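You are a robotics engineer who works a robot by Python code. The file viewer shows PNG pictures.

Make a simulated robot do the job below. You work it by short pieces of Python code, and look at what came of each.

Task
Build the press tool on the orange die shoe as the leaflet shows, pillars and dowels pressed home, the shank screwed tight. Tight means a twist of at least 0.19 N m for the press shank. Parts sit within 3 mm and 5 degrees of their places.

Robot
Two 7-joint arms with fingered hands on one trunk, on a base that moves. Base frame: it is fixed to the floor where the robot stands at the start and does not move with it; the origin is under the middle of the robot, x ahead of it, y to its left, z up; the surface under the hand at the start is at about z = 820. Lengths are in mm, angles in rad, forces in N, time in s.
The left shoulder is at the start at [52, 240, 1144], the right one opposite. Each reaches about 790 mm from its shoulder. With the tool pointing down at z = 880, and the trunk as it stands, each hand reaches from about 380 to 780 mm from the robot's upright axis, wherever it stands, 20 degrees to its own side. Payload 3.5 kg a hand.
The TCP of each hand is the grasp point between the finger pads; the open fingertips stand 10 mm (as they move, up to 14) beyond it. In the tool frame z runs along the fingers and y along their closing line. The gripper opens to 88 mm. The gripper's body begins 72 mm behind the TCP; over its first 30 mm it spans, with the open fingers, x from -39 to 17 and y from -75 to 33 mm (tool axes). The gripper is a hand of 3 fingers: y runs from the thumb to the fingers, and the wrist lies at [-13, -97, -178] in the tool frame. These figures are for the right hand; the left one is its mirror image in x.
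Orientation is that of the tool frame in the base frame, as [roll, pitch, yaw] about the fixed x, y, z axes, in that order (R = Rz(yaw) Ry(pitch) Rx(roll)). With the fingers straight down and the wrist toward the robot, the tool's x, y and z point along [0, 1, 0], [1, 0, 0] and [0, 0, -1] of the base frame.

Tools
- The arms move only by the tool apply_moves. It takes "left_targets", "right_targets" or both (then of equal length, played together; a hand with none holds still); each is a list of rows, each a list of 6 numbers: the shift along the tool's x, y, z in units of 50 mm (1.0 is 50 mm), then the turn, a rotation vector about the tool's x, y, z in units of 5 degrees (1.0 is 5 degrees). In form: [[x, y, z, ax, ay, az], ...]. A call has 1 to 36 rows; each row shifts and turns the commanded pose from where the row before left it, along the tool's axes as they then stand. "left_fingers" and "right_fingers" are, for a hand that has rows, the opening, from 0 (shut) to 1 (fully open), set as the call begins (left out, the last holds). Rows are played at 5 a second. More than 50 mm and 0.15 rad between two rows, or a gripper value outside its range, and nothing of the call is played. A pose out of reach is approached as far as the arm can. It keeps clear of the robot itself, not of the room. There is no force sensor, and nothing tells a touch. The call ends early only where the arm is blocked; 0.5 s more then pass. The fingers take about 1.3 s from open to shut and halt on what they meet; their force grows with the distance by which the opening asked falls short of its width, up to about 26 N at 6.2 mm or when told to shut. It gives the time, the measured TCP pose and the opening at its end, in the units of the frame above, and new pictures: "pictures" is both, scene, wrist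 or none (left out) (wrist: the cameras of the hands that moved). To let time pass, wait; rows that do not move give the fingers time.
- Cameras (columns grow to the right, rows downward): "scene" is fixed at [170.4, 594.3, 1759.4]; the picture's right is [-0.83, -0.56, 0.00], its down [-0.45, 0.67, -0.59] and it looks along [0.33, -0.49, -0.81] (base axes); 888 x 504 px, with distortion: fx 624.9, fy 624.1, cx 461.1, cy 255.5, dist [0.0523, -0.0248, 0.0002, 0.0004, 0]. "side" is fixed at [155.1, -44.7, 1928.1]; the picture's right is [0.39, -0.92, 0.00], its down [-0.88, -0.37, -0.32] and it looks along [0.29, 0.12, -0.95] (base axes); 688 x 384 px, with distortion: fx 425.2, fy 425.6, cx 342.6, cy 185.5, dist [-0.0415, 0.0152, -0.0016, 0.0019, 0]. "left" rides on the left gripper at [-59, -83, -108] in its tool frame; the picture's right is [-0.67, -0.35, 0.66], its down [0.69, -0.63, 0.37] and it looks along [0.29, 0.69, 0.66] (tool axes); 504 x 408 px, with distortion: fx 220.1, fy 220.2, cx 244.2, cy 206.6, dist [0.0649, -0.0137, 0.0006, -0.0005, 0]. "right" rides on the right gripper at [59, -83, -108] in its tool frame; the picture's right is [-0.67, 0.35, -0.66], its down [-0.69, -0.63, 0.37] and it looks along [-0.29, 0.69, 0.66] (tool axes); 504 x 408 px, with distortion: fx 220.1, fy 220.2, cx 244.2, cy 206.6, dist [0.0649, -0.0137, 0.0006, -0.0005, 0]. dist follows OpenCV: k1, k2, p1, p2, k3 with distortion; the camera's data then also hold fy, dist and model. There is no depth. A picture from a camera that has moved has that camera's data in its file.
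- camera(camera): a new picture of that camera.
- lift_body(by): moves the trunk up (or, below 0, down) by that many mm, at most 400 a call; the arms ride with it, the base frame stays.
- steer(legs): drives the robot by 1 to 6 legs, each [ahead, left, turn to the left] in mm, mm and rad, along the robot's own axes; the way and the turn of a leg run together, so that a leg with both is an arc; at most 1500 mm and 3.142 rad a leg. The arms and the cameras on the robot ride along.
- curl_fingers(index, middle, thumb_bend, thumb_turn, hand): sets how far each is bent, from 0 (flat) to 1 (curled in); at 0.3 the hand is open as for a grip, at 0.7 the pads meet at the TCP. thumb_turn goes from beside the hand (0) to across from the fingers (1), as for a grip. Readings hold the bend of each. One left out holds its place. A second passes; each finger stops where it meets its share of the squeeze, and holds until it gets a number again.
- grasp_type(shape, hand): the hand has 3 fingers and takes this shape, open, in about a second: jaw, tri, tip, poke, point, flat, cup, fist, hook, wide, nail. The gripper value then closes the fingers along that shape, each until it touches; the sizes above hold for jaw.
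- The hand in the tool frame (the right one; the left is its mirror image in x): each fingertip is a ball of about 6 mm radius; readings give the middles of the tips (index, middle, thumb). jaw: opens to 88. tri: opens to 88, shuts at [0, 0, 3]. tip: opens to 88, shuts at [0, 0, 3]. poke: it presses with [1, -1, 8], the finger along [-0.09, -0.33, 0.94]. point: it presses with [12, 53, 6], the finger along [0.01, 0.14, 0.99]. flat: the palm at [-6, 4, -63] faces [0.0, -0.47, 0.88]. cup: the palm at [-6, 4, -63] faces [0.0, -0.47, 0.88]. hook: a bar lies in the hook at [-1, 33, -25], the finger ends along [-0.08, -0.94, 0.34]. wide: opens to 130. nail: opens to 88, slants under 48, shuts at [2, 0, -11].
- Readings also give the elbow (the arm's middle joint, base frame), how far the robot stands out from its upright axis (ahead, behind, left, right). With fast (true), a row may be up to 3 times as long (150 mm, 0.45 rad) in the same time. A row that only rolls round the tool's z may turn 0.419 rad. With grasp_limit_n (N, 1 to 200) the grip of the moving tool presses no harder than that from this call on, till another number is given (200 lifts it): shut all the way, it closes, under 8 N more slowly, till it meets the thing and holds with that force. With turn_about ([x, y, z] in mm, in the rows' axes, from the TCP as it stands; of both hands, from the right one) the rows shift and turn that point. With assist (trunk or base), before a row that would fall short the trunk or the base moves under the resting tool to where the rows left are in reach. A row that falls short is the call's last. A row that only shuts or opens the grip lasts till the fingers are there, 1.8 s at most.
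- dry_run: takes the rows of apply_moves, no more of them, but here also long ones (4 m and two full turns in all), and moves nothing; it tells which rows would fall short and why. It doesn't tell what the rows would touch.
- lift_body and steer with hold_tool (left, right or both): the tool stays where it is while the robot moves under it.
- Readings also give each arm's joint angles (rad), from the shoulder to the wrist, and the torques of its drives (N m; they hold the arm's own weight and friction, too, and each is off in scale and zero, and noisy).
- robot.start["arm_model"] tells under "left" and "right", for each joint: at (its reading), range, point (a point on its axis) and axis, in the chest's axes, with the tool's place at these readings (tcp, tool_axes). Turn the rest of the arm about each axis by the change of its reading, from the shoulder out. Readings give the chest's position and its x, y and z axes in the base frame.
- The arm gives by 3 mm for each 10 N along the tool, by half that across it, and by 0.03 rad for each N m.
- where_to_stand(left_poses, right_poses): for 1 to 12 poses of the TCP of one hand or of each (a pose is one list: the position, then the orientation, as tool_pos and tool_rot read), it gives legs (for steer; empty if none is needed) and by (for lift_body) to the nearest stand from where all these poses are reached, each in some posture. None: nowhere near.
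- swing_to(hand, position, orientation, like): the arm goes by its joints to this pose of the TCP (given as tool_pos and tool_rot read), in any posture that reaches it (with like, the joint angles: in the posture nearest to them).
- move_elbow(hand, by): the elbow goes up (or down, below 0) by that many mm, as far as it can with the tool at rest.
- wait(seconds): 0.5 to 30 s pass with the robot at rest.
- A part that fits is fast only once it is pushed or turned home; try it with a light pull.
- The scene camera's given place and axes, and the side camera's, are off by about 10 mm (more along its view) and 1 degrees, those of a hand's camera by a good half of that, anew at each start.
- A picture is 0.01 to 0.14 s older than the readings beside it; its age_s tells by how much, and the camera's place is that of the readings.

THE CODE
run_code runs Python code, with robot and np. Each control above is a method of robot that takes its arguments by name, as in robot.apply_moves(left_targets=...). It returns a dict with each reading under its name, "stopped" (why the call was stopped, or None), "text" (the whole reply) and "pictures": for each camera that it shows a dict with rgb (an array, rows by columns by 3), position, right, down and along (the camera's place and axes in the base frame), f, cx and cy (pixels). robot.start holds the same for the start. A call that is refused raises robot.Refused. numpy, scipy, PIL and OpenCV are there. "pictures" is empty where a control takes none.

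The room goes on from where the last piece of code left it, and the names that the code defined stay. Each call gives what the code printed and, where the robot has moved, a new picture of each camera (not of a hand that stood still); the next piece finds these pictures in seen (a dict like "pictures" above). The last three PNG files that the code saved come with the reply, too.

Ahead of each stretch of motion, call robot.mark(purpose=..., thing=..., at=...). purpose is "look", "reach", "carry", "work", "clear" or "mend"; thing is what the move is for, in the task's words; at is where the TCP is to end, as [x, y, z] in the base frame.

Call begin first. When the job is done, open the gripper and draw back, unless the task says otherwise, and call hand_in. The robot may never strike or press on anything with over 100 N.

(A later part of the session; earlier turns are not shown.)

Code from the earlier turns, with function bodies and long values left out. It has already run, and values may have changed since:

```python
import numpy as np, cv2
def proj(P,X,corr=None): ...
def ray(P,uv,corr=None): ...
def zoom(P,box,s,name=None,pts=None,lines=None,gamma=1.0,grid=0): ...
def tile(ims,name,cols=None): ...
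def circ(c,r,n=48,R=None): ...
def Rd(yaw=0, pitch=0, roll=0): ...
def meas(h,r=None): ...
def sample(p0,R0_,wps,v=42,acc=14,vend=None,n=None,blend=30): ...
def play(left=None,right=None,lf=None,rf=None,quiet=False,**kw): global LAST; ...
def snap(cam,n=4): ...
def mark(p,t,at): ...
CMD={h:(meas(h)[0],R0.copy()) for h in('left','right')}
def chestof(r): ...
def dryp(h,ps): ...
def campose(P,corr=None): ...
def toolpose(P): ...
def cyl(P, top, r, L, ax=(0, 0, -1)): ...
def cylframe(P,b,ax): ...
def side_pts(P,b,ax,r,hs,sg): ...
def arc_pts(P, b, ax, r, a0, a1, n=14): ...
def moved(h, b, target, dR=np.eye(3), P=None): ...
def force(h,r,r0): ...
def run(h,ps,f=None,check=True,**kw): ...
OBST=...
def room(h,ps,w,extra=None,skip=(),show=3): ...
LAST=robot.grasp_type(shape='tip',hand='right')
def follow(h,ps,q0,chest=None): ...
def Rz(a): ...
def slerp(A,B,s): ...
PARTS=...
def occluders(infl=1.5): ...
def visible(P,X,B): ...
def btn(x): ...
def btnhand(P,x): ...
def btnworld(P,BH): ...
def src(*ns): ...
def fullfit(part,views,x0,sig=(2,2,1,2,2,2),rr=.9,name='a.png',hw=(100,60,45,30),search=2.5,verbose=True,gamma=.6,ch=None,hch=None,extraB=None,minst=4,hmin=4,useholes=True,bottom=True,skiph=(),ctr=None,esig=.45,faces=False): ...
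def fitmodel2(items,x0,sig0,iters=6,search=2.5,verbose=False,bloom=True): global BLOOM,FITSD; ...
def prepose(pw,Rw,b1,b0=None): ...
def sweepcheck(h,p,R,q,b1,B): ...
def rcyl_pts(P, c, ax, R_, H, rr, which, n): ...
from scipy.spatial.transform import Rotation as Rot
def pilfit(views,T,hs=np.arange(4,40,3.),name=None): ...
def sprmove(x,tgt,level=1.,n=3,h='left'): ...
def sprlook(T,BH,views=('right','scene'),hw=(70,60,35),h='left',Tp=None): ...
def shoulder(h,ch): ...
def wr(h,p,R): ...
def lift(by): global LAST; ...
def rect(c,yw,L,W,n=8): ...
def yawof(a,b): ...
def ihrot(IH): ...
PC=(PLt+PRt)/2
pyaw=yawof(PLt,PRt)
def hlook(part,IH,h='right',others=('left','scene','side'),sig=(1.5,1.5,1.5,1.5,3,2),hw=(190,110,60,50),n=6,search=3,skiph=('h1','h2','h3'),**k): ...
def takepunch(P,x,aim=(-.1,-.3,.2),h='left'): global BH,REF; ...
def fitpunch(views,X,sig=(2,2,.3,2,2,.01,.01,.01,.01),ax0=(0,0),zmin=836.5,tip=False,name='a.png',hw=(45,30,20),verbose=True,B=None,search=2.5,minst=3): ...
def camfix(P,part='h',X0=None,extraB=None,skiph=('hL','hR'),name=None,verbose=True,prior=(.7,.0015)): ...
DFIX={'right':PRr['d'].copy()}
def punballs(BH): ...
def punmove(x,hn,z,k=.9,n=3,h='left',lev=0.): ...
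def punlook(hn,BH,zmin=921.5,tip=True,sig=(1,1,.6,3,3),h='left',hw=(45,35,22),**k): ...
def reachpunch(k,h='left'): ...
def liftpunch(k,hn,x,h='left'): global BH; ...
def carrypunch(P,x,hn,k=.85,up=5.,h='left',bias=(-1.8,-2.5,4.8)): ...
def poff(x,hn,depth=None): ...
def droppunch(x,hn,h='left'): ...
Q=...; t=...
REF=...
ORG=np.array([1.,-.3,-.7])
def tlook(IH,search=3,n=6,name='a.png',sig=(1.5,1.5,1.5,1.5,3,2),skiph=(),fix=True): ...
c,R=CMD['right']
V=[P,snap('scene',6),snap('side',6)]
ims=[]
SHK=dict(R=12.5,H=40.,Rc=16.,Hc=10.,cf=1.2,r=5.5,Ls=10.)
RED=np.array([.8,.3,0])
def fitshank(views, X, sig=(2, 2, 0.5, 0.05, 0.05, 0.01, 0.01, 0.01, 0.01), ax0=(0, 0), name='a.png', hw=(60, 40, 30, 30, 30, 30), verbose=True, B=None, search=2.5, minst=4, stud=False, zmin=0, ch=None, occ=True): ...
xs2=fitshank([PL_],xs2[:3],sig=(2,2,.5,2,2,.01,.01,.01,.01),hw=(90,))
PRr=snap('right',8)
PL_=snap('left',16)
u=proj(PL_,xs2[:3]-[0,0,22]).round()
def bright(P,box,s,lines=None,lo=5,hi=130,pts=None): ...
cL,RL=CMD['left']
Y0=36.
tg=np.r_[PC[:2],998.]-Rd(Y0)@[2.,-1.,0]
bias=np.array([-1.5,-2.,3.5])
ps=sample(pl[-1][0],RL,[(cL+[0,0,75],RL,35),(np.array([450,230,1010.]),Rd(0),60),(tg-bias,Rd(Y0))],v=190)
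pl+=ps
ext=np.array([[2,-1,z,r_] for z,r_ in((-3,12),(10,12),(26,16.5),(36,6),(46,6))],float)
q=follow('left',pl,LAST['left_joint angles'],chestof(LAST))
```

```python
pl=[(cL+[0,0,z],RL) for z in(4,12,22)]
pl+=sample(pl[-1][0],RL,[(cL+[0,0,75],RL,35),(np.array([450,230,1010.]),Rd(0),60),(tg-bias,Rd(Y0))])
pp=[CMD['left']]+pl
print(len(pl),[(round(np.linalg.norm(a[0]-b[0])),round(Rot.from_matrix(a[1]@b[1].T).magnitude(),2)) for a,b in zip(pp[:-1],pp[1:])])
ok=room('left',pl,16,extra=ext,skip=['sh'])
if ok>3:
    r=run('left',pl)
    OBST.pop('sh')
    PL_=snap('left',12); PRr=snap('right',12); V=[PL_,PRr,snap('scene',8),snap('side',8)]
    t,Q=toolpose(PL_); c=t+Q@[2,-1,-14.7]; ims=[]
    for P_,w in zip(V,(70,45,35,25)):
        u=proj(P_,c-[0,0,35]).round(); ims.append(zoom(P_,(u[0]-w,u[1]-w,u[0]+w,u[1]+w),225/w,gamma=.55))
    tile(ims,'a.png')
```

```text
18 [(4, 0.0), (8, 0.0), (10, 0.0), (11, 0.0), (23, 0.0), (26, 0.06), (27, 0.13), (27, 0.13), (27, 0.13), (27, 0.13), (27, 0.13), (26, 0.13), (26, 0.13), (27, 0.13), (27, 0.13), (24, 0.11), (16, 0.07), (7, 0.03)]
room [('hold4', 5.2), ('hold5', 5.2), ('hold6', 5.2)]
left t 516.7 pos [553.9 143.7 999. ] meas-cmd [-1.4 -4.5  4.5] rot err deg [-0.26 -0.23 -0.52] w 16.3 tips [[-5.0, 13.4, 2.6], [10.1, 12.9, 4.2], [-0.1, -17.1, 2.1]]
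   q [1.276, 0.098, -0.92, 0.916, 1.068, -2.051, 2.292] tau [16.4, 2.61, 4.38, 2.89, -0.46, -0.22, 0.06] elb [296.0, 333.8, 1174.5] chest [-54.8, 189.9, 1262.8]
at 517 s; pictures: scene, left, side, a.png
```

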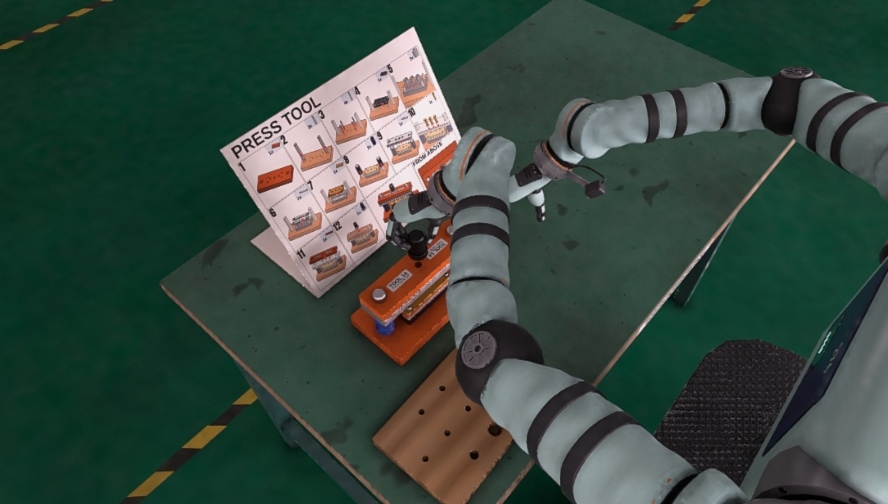

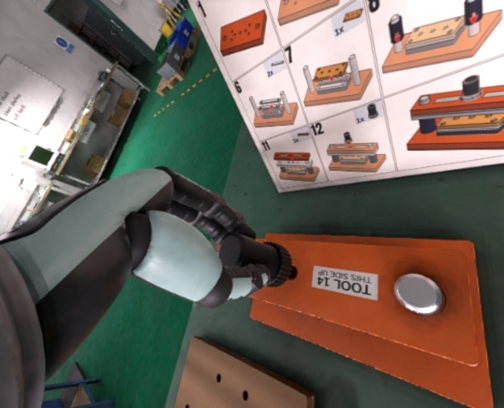

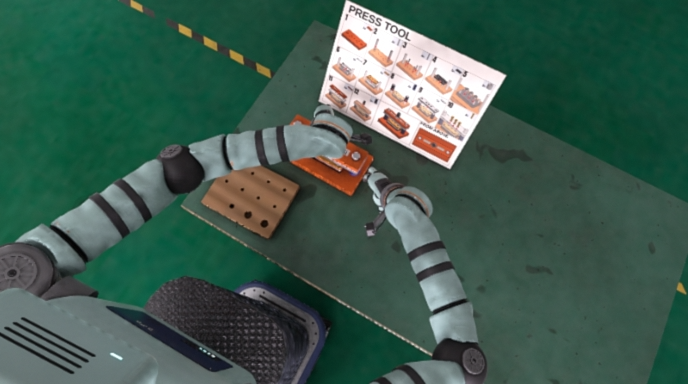

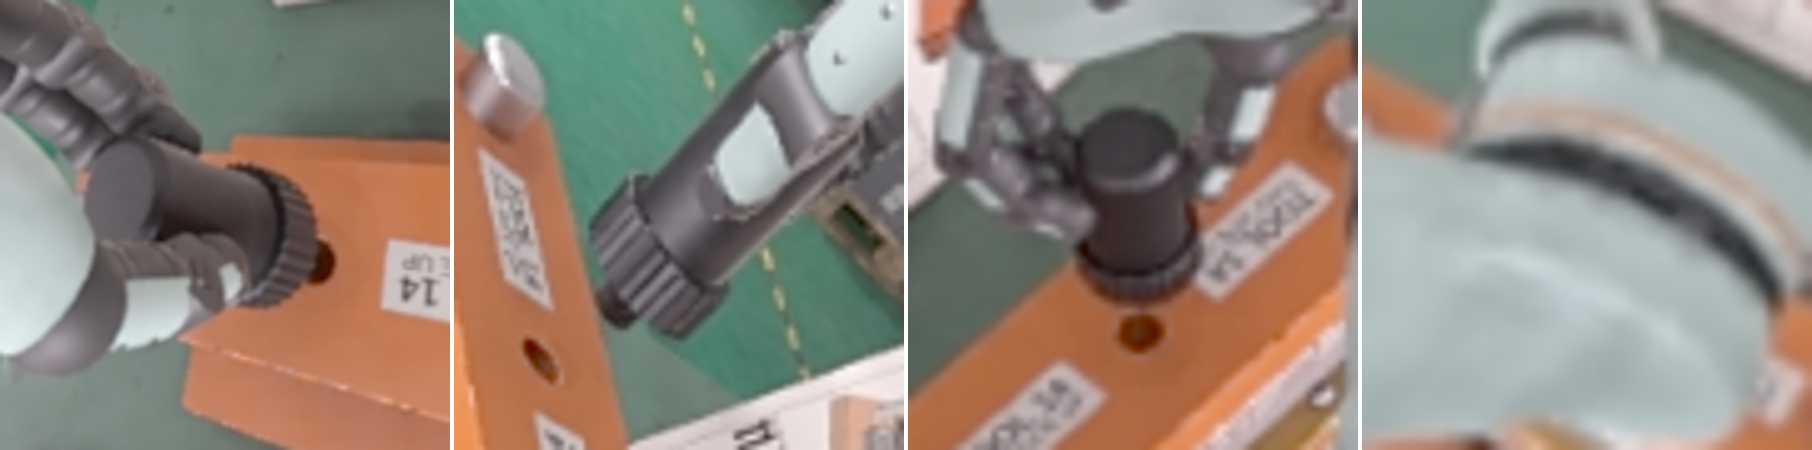

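```python
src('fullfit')
XT=fullfit('t',[V[0],V[1],V[2]],np.r_[PC[:2],936.8,pyaw,0,0],sig=(.3,.3,1,.1,.1,.1),hw=(200,90,60),verbose=False,search=2,skiph=('tL','tR'),ch=ORG,minst=3,name='b.png'); print(XT.round(2))
SHK.update(Hc=14.,Ls=8.,r=5.)
ims=[]; ax=np.array([0,0,1.])
for P_,w in zip(V[:3],(55,36,26)):
    u=proj(P_,c-[0,0,35]).round(); ims.append(zoom(P_,(u[0]-w,u[1]-w,u[0]+w,u[1]+w),300/w,gamma=.55,lines=cyl(P_,c,12,36.2,-ax)+cyl(P_,c-ax*36.2,15.8,14,-ax)+cyl(P_,c-ax*50.2,5,8,-ax)+[proj(P_,circ(XT[:3],5.8))]))
tile(ims,'a.png')
```

```text
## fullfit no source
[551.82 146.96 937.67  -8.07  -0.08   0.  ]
at 517 s; pictures: b.png, a.png
```

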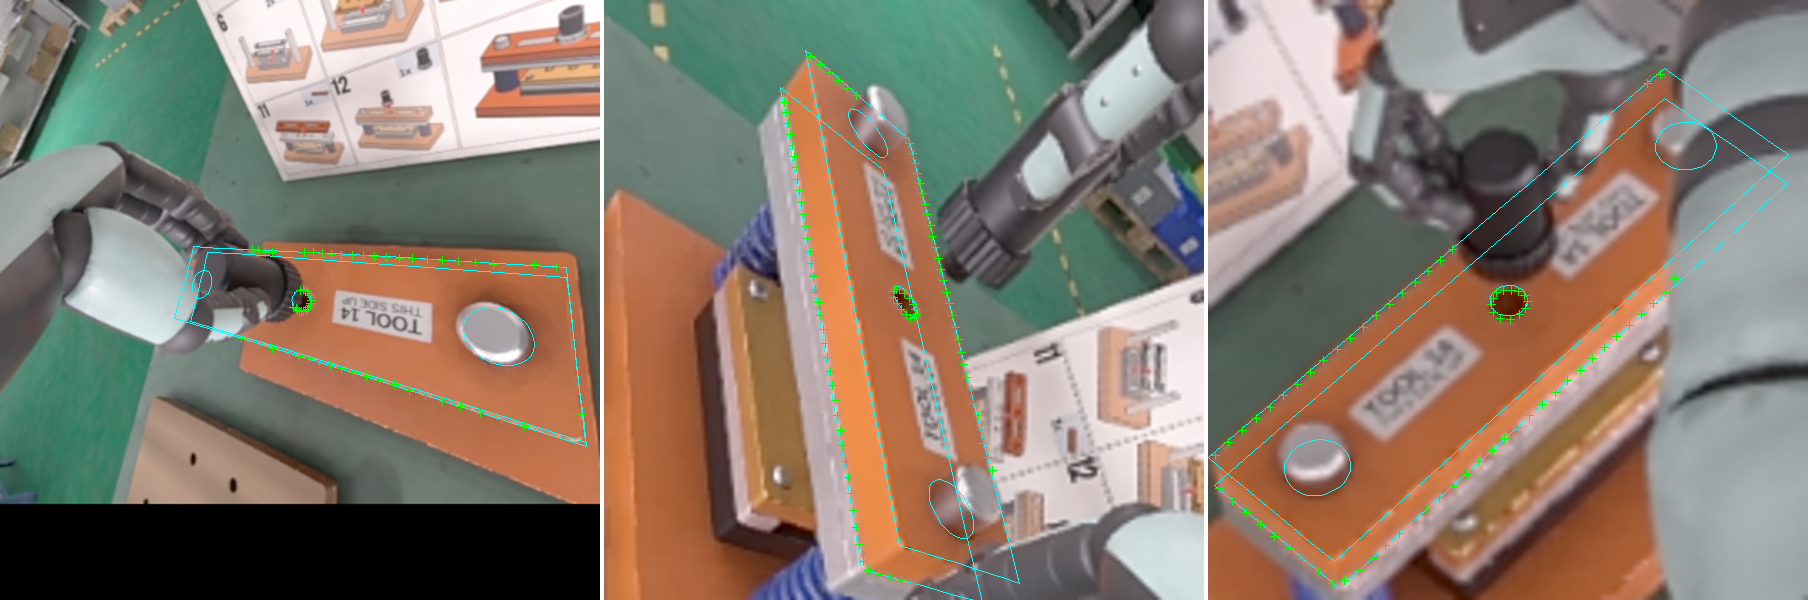

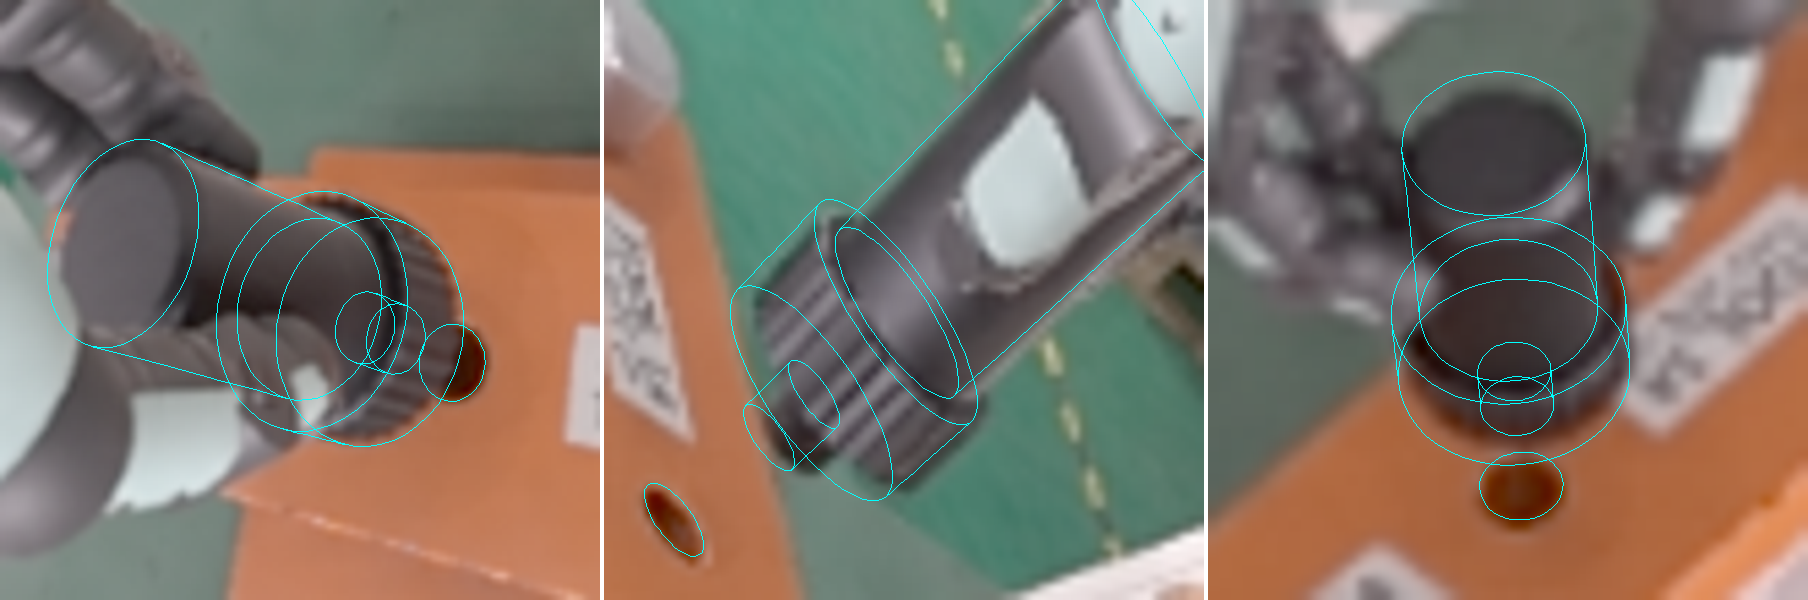

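```python
XT=np.r_[551.8,147.05,937.2,-8.03,0,0]
def shankocc(x,infl=1.):
    c,ax=btn(x[:5]); return np.array([[*(c-ax*d),r_+infl] for d,r_ in((6,12),(14,12),(22,12),(30,12),(39,15.5),(44,15.5),(52,5))])
def holefit(P,x=None):
    f_=lambda P,z:arc_pts(P,np.r_[z[:2],XT[2]],np.array([0,0,1.]),z[2],0,350,36)
    z0=np.r_[XT[:2],5.8]; a=np.radians(np.linspace(0,350,36)); _,d,e,D=cylframe(P,XT[:3],np.array([0,0,1.])); X3=XT[:3]+5.8*(np.cos(a)[:,None]*d+np.sin(a)[:,None]*e)
    B=occluders(1.) if x is None else np.r_[occluders(1.),shankocc(x)]; v=visible(P,X3,B)
    if v.sum()<5: return None
    z,E=fitmodel2([(P,lambda P,z:tuple(a[v] for a in f_(P,z)),dict(search=2,sig=.3,ch=RED,pol=1,minst=4))],z0,(1,1,.3),bloom=False); return (z-z0).round(2),int(v.sum())
def fitsh(views,x0,sig,name='a.png',hw=(55,36,26,20),search=2.,minst=4,zmin=0,verbose=True):
    # x: top centre(3), tilt(2), R,H,Rc,Hc,r,Ls
    B=occluders(1.); it=[]; x0=np.array(x0,float)
    for P in views:
        c,ax=btn(x0[:5]); _,d,e,D=cylframe(P,c,ax); o=campose(P)[0]; te=max(0,((o-c)@ax+42)/D); n=16 if P['name'] in('left','right') else 10
        R_,H,Rc,Hc,r_,Ls=x0[5:]; hid=H-2-te*np.sqrt(Rc**2-R_**2)
        def col(x): c,ax=btn(x[:5]); return c-ax*x[6],ax
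        def stu(x): c,ax=btn(x[:5]); return c-ax*(x[6]+x[8]),ax
        fs=[(lambda P,x,n=n:rcyl_pts(P,*btn(x[:5]),x[5],x[6],2.,'top',n),'top'),(lambda P,x,n=n:rcyl_pts(P,*col(x),x[7],x[8],1.,'bot',n+6),'rim')]
        fs+=[(lambda P,x,sg=sg,hid=hid,n=n:side_pts(P,*btn(x[:5]),x[5],-np.linspace(3,hid,n),sg),'side') for sg in(1,-1)]
        fs+=[(lambda P,x,sg=sg:side_pts(P,*col(x),x[7],-np.linspace(1.5,Hc-1.5,7),sg),None) for sg in(1,-1)]
        fs+=[(lambda P,x:rcyl_pts(P,*col(x),x[7],x[8],1.,'top',60),'far')]
        h0=te*(np.sqrt(Rc**2-r_**2))+.5; h1=te*(Rc-r_)+1.5
        if h0<Ls-1.5: fs+=[(lambda P,x,sg=sg,h0=h0:side_pts(P,*stu(x),x[9],-np.linspace(h0,Ls-1,3),sg),None) for sg in(1,-1)]
        if h1<Ls: fs+=[(lambda P,x:rcyl_pts(P,*stu(x),x[9],x[10],.7,'bot',9),None)]
        for f_,kind in fs:
            o_=f_(P,x0); uv=o_[0]; rays=np.array([ray(P,u)[1] for u in uv])
            X3=o_[2] if len(o_)>2 else o+rays*(((c-o)@d)/(rays@d))[:,None]
            v=visible(P,X3,B)&(X3[:,2]>zmin)
            if kind=='far': v&=np.abs((X3-c)@e)>R_*1.05+1
            if kind=='rim' and h1<Ls+2: v&=np.abs((X3-c)@e)>r_+1.5
            if kind in('top','side'): v&=visible(P,X3+rays*45,B)
            if v.sum()>1: it.append((P,lambda P,x,f_=f_,v=v:tuple(a[v] for a in f_(P,x)[:2]),dict(search=search,sig=.4,ch=None,pol=0,minst=minst)))
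    x,E=fitmodel2(it,x0,sig); c,ax=btn(x[:5])
    if verbose: print('shank',x.round(2),'sd',FITSD.round(2),[(P['name'][:2],sum(len(e) for p,e in E if p is P)) for P in views],BLOOM.round(2))
    if name:
        ims=[]
        for P,w in zip(views,hw):
            u=proj(P,c-ax*35).round(); e=[e for p,e in E if p is P and len(e)]
            ims.append(zoom(P,(u[0]-w,u[1]-w,u[0]+w,u[1]+w),min(450,900//len(views))/w,lines=cyl(P,c,x[5],x[6],-ax)+cyl(P,c-ax*x[6],x[7],x[8],-ax)+cyl(P,c-ax*(x[6]+x[8]),x[9],x[10],-ax)+[proj(P,circ(XT[:3],5.8))],pts=np.concatenate(e) if e else None,gamma=.6))
        tile(ims,name)
    return x
x0=np.r_[c+[1,-1,-1],0,0,12,35.5,15.8,12,5,9.]
for P_ in V[:3]:
    camfix(P_,'t',XT,extraB=shankocc(x0),skiph=('tL','tR')); print(holefit(P_,x0))
xk=fitsh(V[:3],x0,(2,2,2,2,2,.3,2,.4,2,1,2),search=3)
xk=fitsh(V[:3],xk,(2,2,2,2,2,.3,2,.4,2,1,2),search=1.5)
```

```text
camfix left [ 0.05  0.38  0.07  0.   -0.01  0.  ] [0.09 0.07 0.64]
(array([ 0.05, -0.61,  0.11]), 16)
camfix right [ 0.83 -0.33  0.22 -0.03  0.03 -0.01] [0.41 0.38 0.26]
(array([-0.98, -0.73, -0.12]), 36)
camfix scene [ 0.39  0.57 -0.08  0.04 -0.03  0.  ] [0.36 0.45 0.68]
(array([-0.92,  0.07,  0.02]), 30)
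shank [ 550.61  146.48 1013.03   -2.53    4.91   11.89   35.22   15.73   11.98    5.1     9.14] sd [0.28 0.31 0.53 0.69 0.77 0.15 0.57 0.14 0.27 0.23 0.24] [('le', 42), ('ri', 70), ('sc', 41)] [ 0.01 -0.02 -0.09]
shank [ 550.76  146.66 1013.02   -2.18    5.41   11.88   35.16   15.68   12.06    5.08    9.07] sd [0.27 0.31 0.54 0.68 0.76 0.14 0.57 0.14 0.27 0.23 0.24] [('le', 45), ('ri', 75), ('sc', 40)] [ 0.06  0.01 -0.07]
at 517 s; pictures: a.png
```

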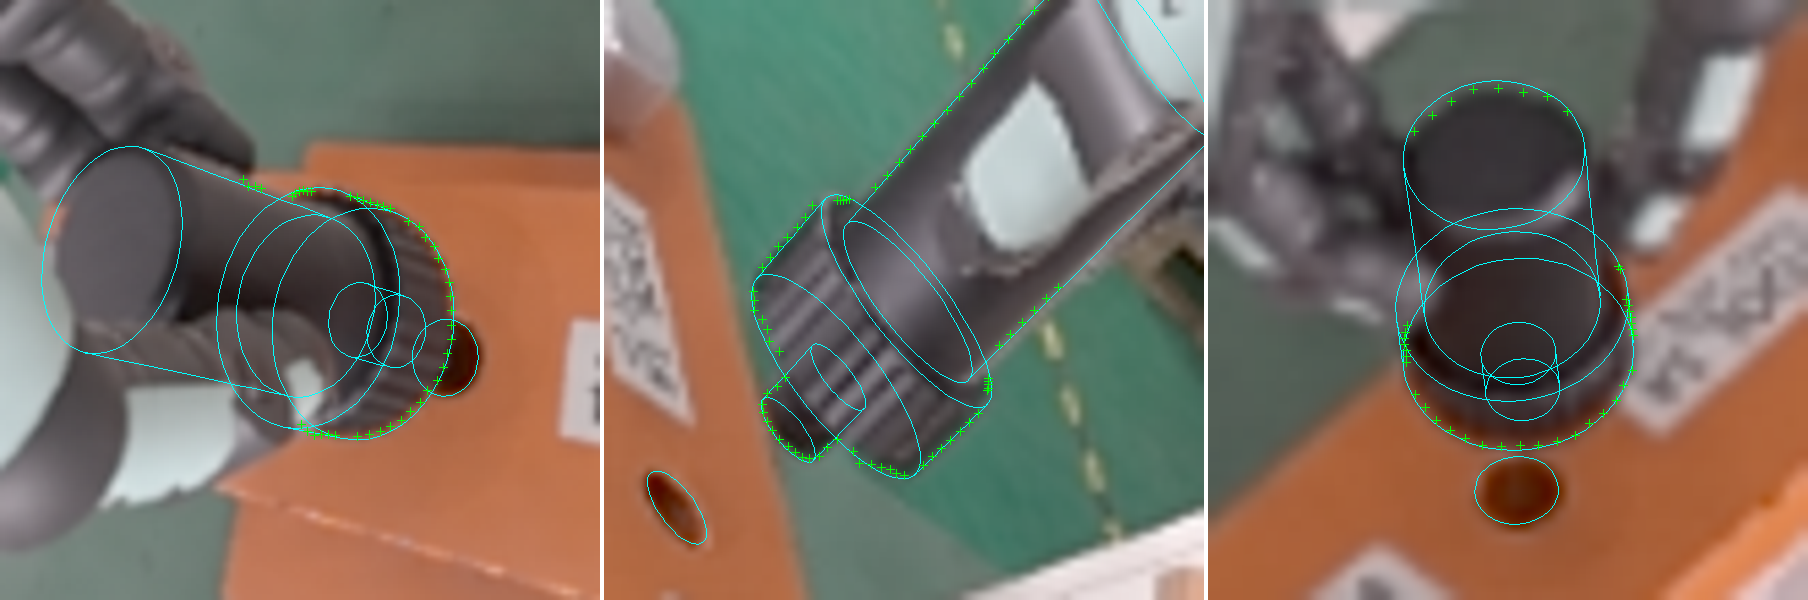

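```python
import inspect
_s=SRC['fitsh'] if 'SRC' in globals() and 'fitsh' in SRC else None
def fitsh(views,x0,sig,name='a.png',hw=(55,36,26,20),search=2.,minst=4,zmin=0,verbose=True,face=True):
    B=occluders(1.); it=[]; x0=np.array(x0,float)
    for P in views:
        c,ax=btn(x0[:5]); _,d,e,D=cylframe(P,c,ax); o=campose(P)[0]; te=max(0,((o-c)@ax+42)/D); n=16 if P['name'] in('left','right') else 10
        R_,H,Rc,Hc,r_,Ls=x0[5:11]; hid=H-2-te*np.sqrt(Rc**2-R_**2)
        def col(x): c,ax=btn(x[:5]); return c-ax*x[6],ax
        def stu(x): c,ax=btn(x[:5]); return c-ax*(x[6]+x[8]),ax
        fs=[(lambda P,x,n=n:rcyl_pts(P,*btn(x[:5]),x[5],x[6],2.6,'top',n),'top'),(lambda P,x,n=n:rcyl_pts(P,*col(x),x[7],x[8],1.,'bot',n+6),'rim')]
        fs+=[(lambda P,x,sg=sg,hid=hid,n=n:side_pts(P,*btn(x[:5]),x[5],-np.linspace(3,hid,n),sg),'side') for sg in(1,-1)]
        fs+=[(lambda P,x,sg=sg:side_pts(P,*col(x),x[7],-np.linspace(1.5,Hc-1.5,7),sg),None) for sg in(1,-1)]
        fs+=[(lambda P,x:rcyl_pts(P,*col(x),x[7],x[8],1.,'top',60),'far')]
        h0=te*(np.sqrt(Rc**2-r_**2))+.5; h1=te*(Rc-r_)+1.5
        if h0<Ls-1.5: fs+=[(lambda P,x,sg=sg,h0=h0:side_pts(P,*stu(x),x[9],-np.linspace(h0,Ls-1,3),sg),None) for sg in(1,-1)]
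        if h1<Ls: fs+=[(lambda P,x:rcyl_pts(P,*stu(x),x[9],x[10],.7,'bot',9),None)]
        if face and P['name']=='left': fs+=[(lambda P,x:arc_pts(P,*btn(x[:5]),x[11],0,348,30),'face')]
        for f_,kind in fs:
            o_=f_(P,x0); uv=o_[0]; rays=np.array([ray(P,u)[1] for u in uv])
            X3=o_[2] if len(o_)>2 else o+rays*(((c-o)@(ax if kind=='face' else d))/(rays@(ax if kind=='face' else d)))[:,None]
            v=visible(P,X3,B-[0,0,0,2 if kind=='face' else 0])&(X3[:,2]>zmin)
            if kind=='far': v&=np.abs((X3-c)@e)>R_*1.05+1
            if kind=='rim' and h1<Ls+2: v&=np.abs((X3-c)@e)>r_+1.5
            if kind in('top','side'): v&=visible(P,X3+rays*45,B)
            if v.sum()>1: it.append((P,lambda P,x,f_=f_,v=v:tuple(a[v] for a in f_(P,x)[:2]),dict(search=search,sig=.4,ch=None,pol=0,minst=1.2 if kind=='face' else minst)))
    x,E=fitmodel2(it,x0,sig); c,ax=btn(x[:5]); tip=c-ax*(x[6]+x[8]+x[10])
    if verbose: print('shank',x.round(2),'sd',FITSD[:5].round(2),[(P['name'][:2],sum(len(e) for p,e in E if p is P)) for P in views],'tip-hole',(tip-XT[:3]).round(2))
    if name:
        ims=[]
        for P,w in zip(views,hw):
            u=proj(P,c-ax*35).round(); e=[e for p,e in E if p is P and len(e)]
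            ims.append(zoom(P,(u[0]-w,u[1]-w,u[0]+w,u[1]+w),min(450,900//len(views))/w,lines=cyl(P,c-ax*2,x[5],x[6]-2,-ax)+cyl(P,c-ax*x[6],x[7],x[8],-ax)+cyl(P,c-ax*(x[6]+x[8]),x[9],x[10],-ax)+[proj(P,circ(XT[:3],5.8))],pts=np.concatenate(e) if e else None,gamma=.6))
        tile(ims,name)
    return x
x0=np.r_[xk[:3]+[.6,0,-.5],-1,5,12,34.7,15.7,12,5,9,10.]
xk=fitsh(V[:3],x0,(2,2,2,2,2,.1,2,.2,.2,.1,.2,.5),search=2)
xk=fitsh(V[:3],xk,(2,2,2,2,2,.1,2,.2,.2,.1,.2,.5),search=1.5)
print(btnhand(V[0],xk[:5]))
```

```text
shank [ 551.18  146.79 1012.76   -1.14    5.82   11.97   34.92   15.7    12.05    5.01    9.03   10.27] sd [0.15 0.18 0.21 0.38 0.51] [('le', 64), ('ri', 75), ('sc', 40)] tip-hole [ 0.02 -3.51 19.65]
shank [ 551.12  146.82 1012.88   -1.31    5.87   11.96   35.02   15.69   12.09    5.03    9.04   10.39] sd [0.15 0.18 0.22 0.39 0.51] [('le', 64), ('ri', 75), ('sc', 38)] tip-hole [ 0.05 -3.52 19.63]
(array([  3.48185513,  -1.02410569, -14.20074794]), array([ 0.04868213,  0.02589555, -0.99847858]))
at 517 s; pictures: a.png
```

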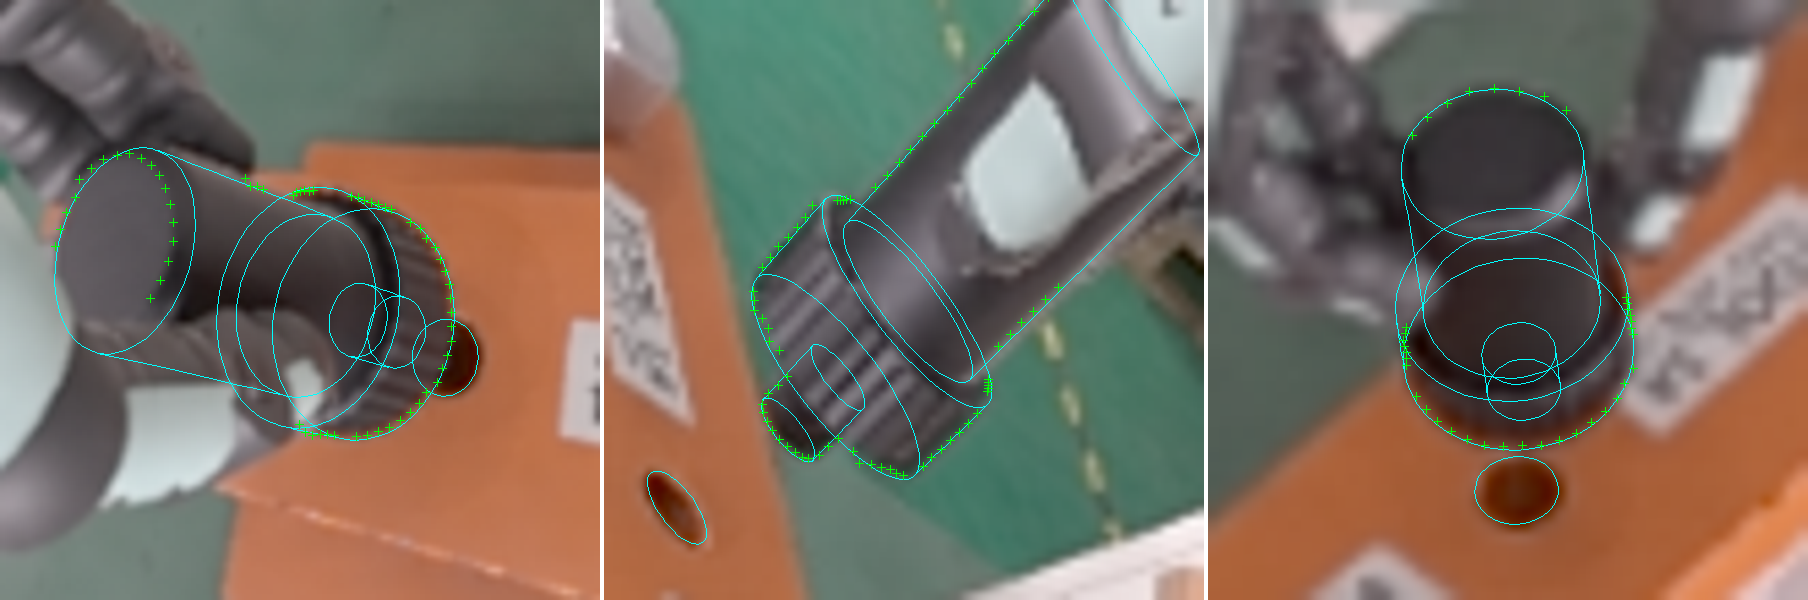

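```python
SD=np.r_[12,35.,15.7,12.05,5.,9.,10.35]; SIGS=np.r_[1.5,1.5,1.5,1.5,1.5,[.01]*7]; LT=SD[1]+SD[3]+SD[5]
def upright(ax,k=1.):
    v=np.cross(ax,[0,0,1.]); return Rot.from_rotvec(k*v/max(np.linalg.norm(v),1e-9)*np.arcsin(np.linalg.norm(v))).as_matrix()
def shmove(P,x,target,k=1.,n=3,dyaw=0):
    c,ax=btn(x[:5]); c2,R2=moved('left',c-ax*LT,target,Rz(dyaw)@upright(ax,k),P); c0,R0=CMD['left']
    return play(left=[(c0+(c2-c0)*s,slerp(R0,R2,s)) for s in {2:(.7,1),3:(.4,.8,1),4:(.25,.6,.88,1)}[n]],quiet=True)
def slook(BH,n=10,search=2.,name='a.png',fixd=True,sig=None,x0=None,cams=('left','right','scene')):
    V=[snap(c_,n) for c_ in cams]
    if x0 is None: c,a=btnworld(V[0],BH); x0=np.r_[c,a,SD]
    hf=[]
    for P_ in V:
        if P_['name']=='left': camfix(P_,'t',XT,extraB=shankocc(x0),skiph=('tL','tR'),verbose=False)
        else: P_['d']=DFIX[P_['name']].copy()
    sig=SIGS if sig is None else sig
    x=fitsh(V,x0,sig,search=search,name=None,verbose=False,zmin=XT[2]+.5); x=fitsh(V,x,sig,search=1.5,name=name,zmin=XT[2]+.5)
    BH=btnhand(V[0],x[:5]); print('in hand',BH[0].round(2),(BH[1][:2]*57.3).round(1),'tcp',meas('left')[0].round(1),'F',force('left',LAST,REF),'tips',LAST['left_fingertips'])
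    return V,x,BH
DFIX={'right':V[1]['d'].copy(),'scene':V[2]['d'].copy()}
BH=btnhand(V[0],xk[:5]); HOLE=XT[:3]+[-.35,-.1,0]
r=shmove(V[0],xk,HOLE+[0,0,3.],n=4); REF=LAST
V,xk,BH=slook(BH)
print(holefit(V[1],xk),holefit(V[2],xk))
```

```text
shank [550.24 147.53 995.2    0.26   2.1   12.    35.    15.7   12.05   5.     9.    10.35] sd [0.13 0.14 0.09 0.33 0.33] [('le', 65), ('ri', 76), ('sc', 41)] tip-hole [-1.7  -0.7   1.96]
in hand [  3.85  -0.45 -13.41] [3.5 2. ] tcp [553.1 145.4 981.6] F [0. 0. 0.] tips [[-5.0, 13.4, 2.6], [10.1, 12.9, 4.2], [-0.1, -17.1, 2.1]]
None None
at 518 s; pictures: scene, left, side, a.png
```

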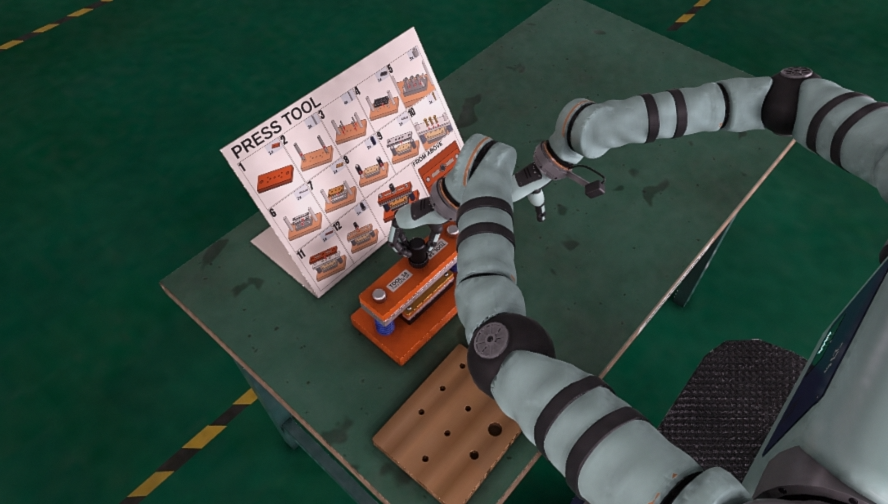

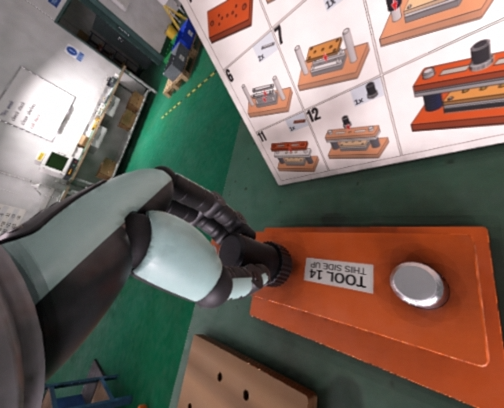

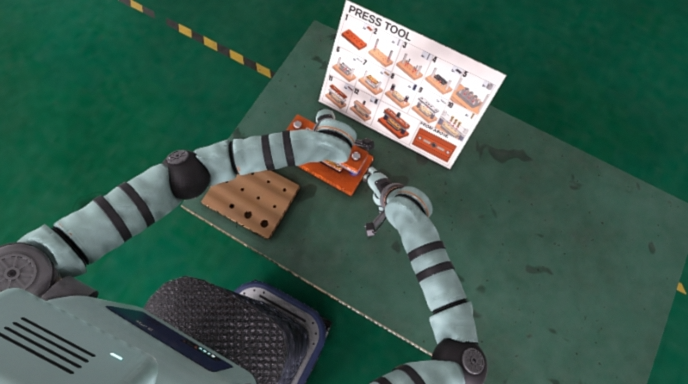

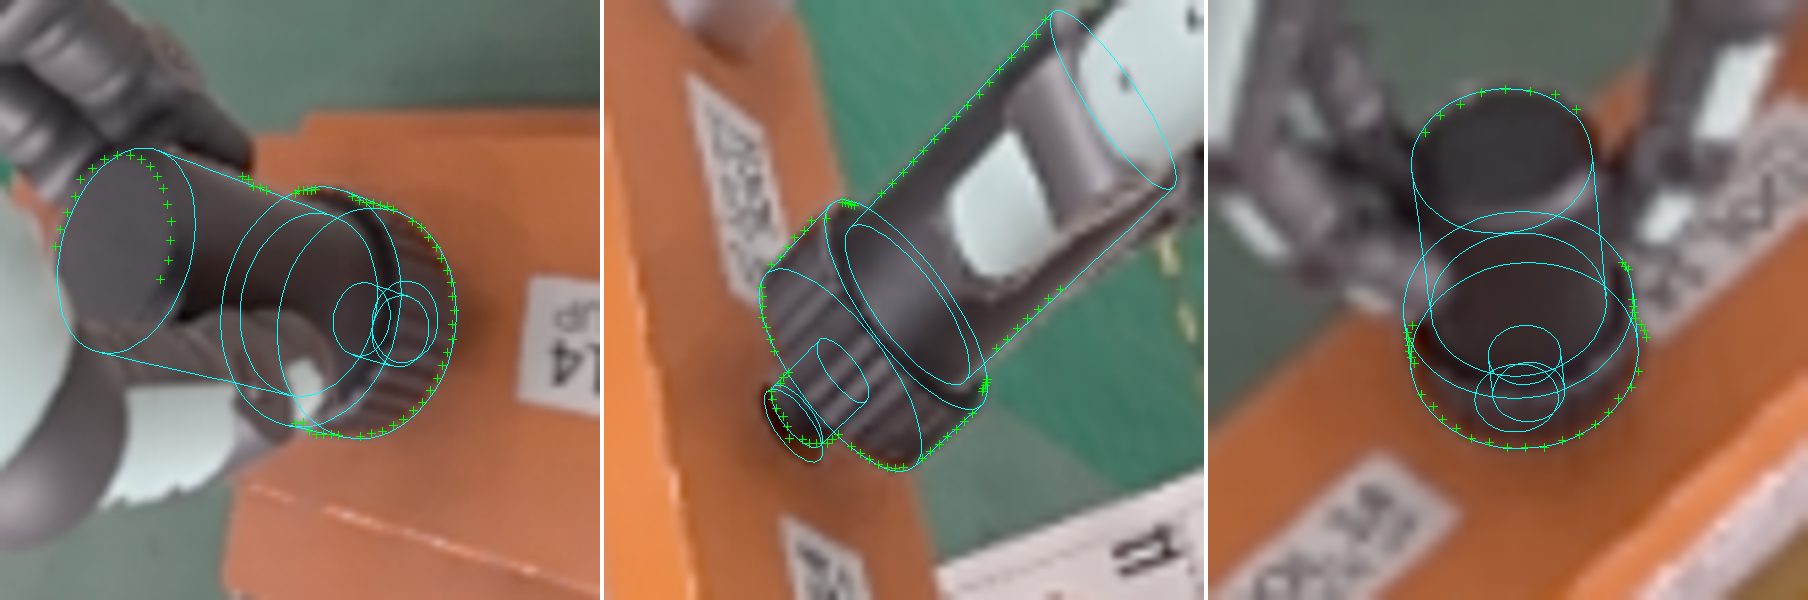

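```python
def slook(BH,n=10,search=2.,name='a.png',sig=None,x0=None,cams=('left','right','scene')):
    V=[snap(c_,n) for c_ in cams]
    if x0 is None: c,a=btnworld(V[0],BH); x0=np.r_[c,a,SD]
    for P_ in V:
        if P_['name'] in('left','right'): camfix(P_,'t',XT,extraB=shankocc(x0),skiph=('tL','tR','tC'),verbose=True)
        elif P_['name'] in DFIX: P_['d']=DFIX[P_['name']].copy()
    sig=SIGS if sig is None else sig
    x=fitsh(V,x0,sig,search=search,name=None,verbose=False,zmin=XT[2]+.5); x=fitsh(V,x,sig,search=1.5,name=name,zmin=XT[2]+.5)
    BH=btnhand(V[0],x[:5]); print('in hand',BH[0].round(2),(BH[1][:2]*57.3).round(1),'tcp',meas('left')[0].round(1),'F',force('left',LAST,REF),'tips',LAST['left_fingertips'])
    return V,x,BH
print(PARTS['t'])
V,xk,BH=slook(BH)
u=proj(V[1],XT[:3]+[0,0,4]).round(); c_,a_=btn(xk[:5])
tile([zoom(V[1],(u[0]-16,u[1]-16,u[0]+16,u[1]+16),25,gamma=.5),zoom(V[1],(u[0]-16,u[1]-16,u[0]+16,u[1]+16),25,gamma=.5,lines=cyl(V[1],c_-a_*47,5,9,-a_)+[proj(V[1],circ(XT[:3],5.8))])],'b.png')
```

```text
{'holes': {'tL': (0, 85, 10.2), 'tR': (0, -85, 10.2), 'tM': (0, 0, 6)}, 'L': 210, 'W': 56, 'T': 16}
camfix left [ 0.24  0.41 -0.05  0.01  0.02 -0.  ] [0.09 0.09 0.58]
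camfix right [ 0.66 -0.43  0.43 -0.05  0.04 -0.02] [0.5  0.43 0.34]
shank [550.32 147.62 995.12   0.41   2.34  12.    35.    15.7   12.05   5.     9.    10.35] sd [0.13 0.14 0.1  0.34 0.34] [('le', 65), ('ri', 76), ('sc', 40)] tip-hole [-1.71 -0.75  1.88]
in hand [  3.87  -0.34 -13.33] [3.6 2.2] tcp [553.1 145.4 981.6] F [0. 0. 0.] tips [[-5.0, 13.4, 2.6], [10.1, 12.9, 4.2], [-0.1, -17.1, 2.1]]
at 518 s; pictures: a.png, b.png
```

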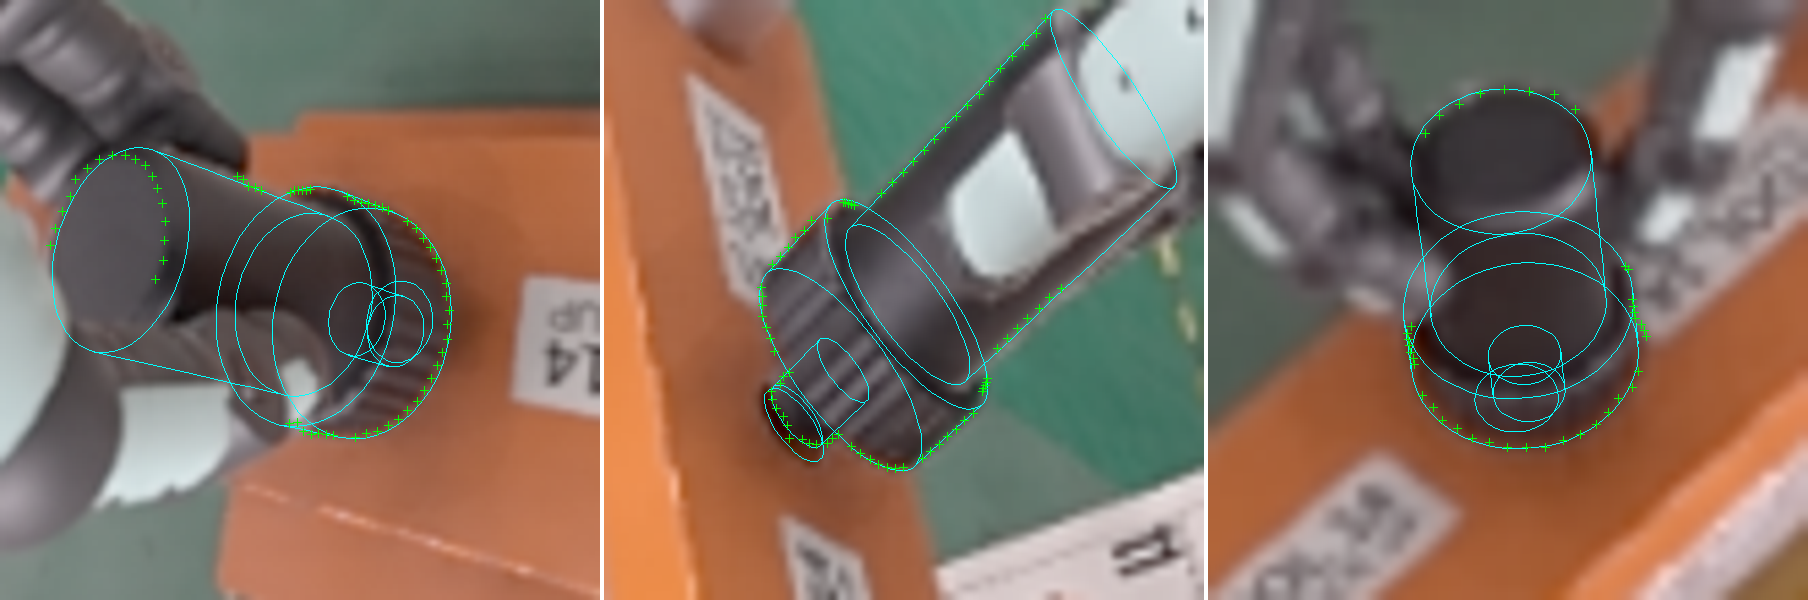

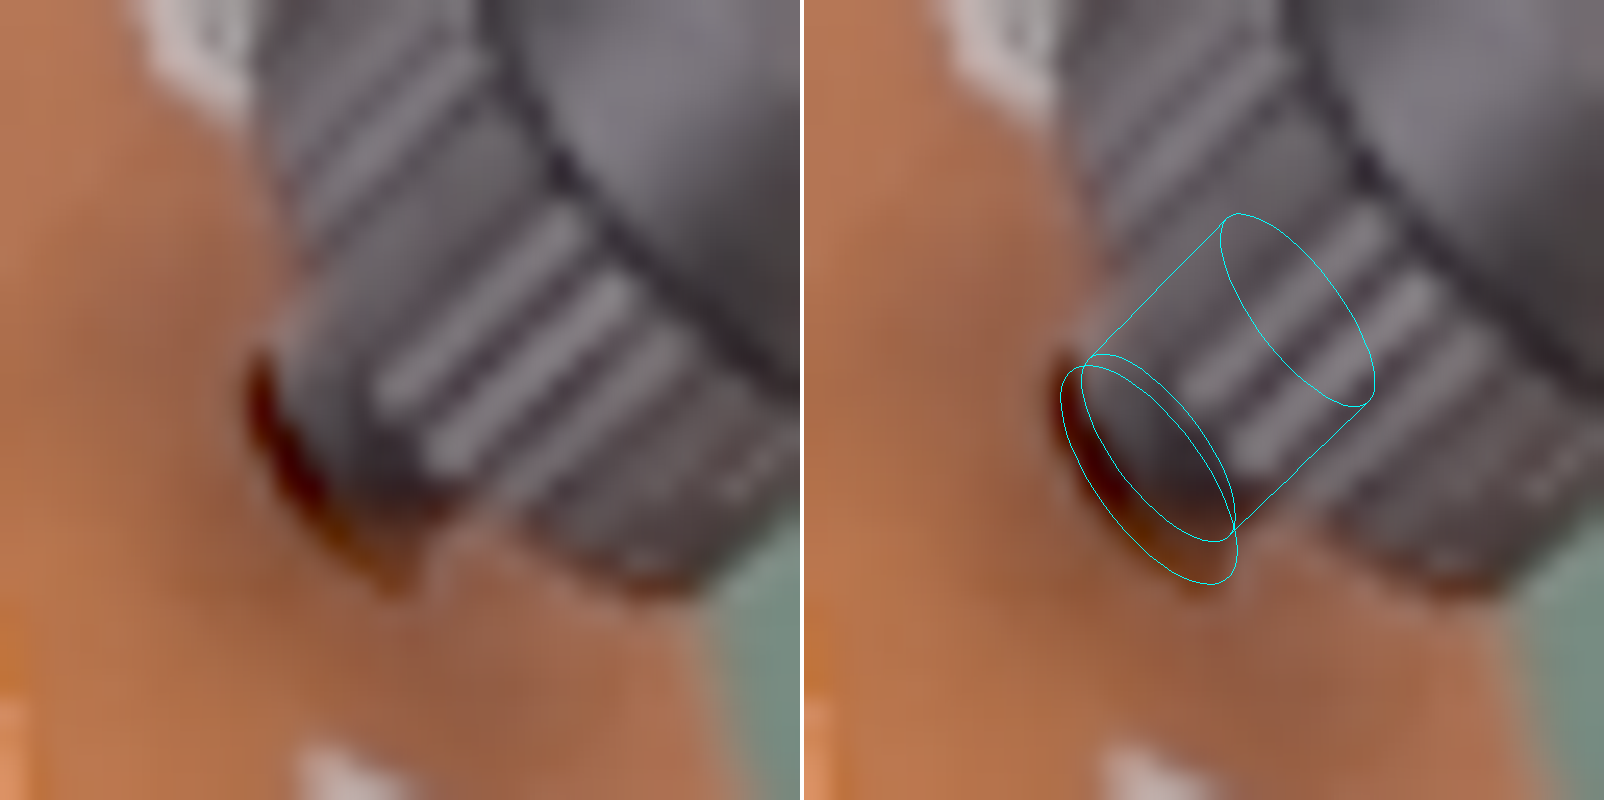

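```python
c_,a_=btn(xk[:5]); tip=c_-a_*LT; tgt=tip+.85*(HOLE-tip); tgt[2]=XT[2]-.3
r=shmove(V[0],xk,tgt,k=.7,n=3)
V,xk,BH=slook(BH)
```

```text
camfix left [ 0.77  0.94  0.47  0.06 -0.02  0.  ] [0.09 0.09 0.55]
camfix right [ 0.63 -0.41  0.46 -0.03  0.04 -0.01] [0.5  0.43 0.34]
shank [550.9  146.56 993.2   -0.75  -0.65  12.    35.    15.7   12.05   5.     9.    10.35] sd [0.14 0.14 0.1  0.35 0.34] [('le', 66), ('ri', 67), ('sc', 43)] tip-hole [-0.48 -0.13 -0.05]
in hand [  3.21  -1.19 -14.22] [3.2 1.6] tcp [554.6 145.6 979.4] F [ 0.5 -0.3 -0.4] tips [[-5.0, 13.4, 2.6], [8.4, 13.0, 3.8], [-0.1, -17.1, 2.1]]
at 519 s; pictures: scene, side, a.png
```

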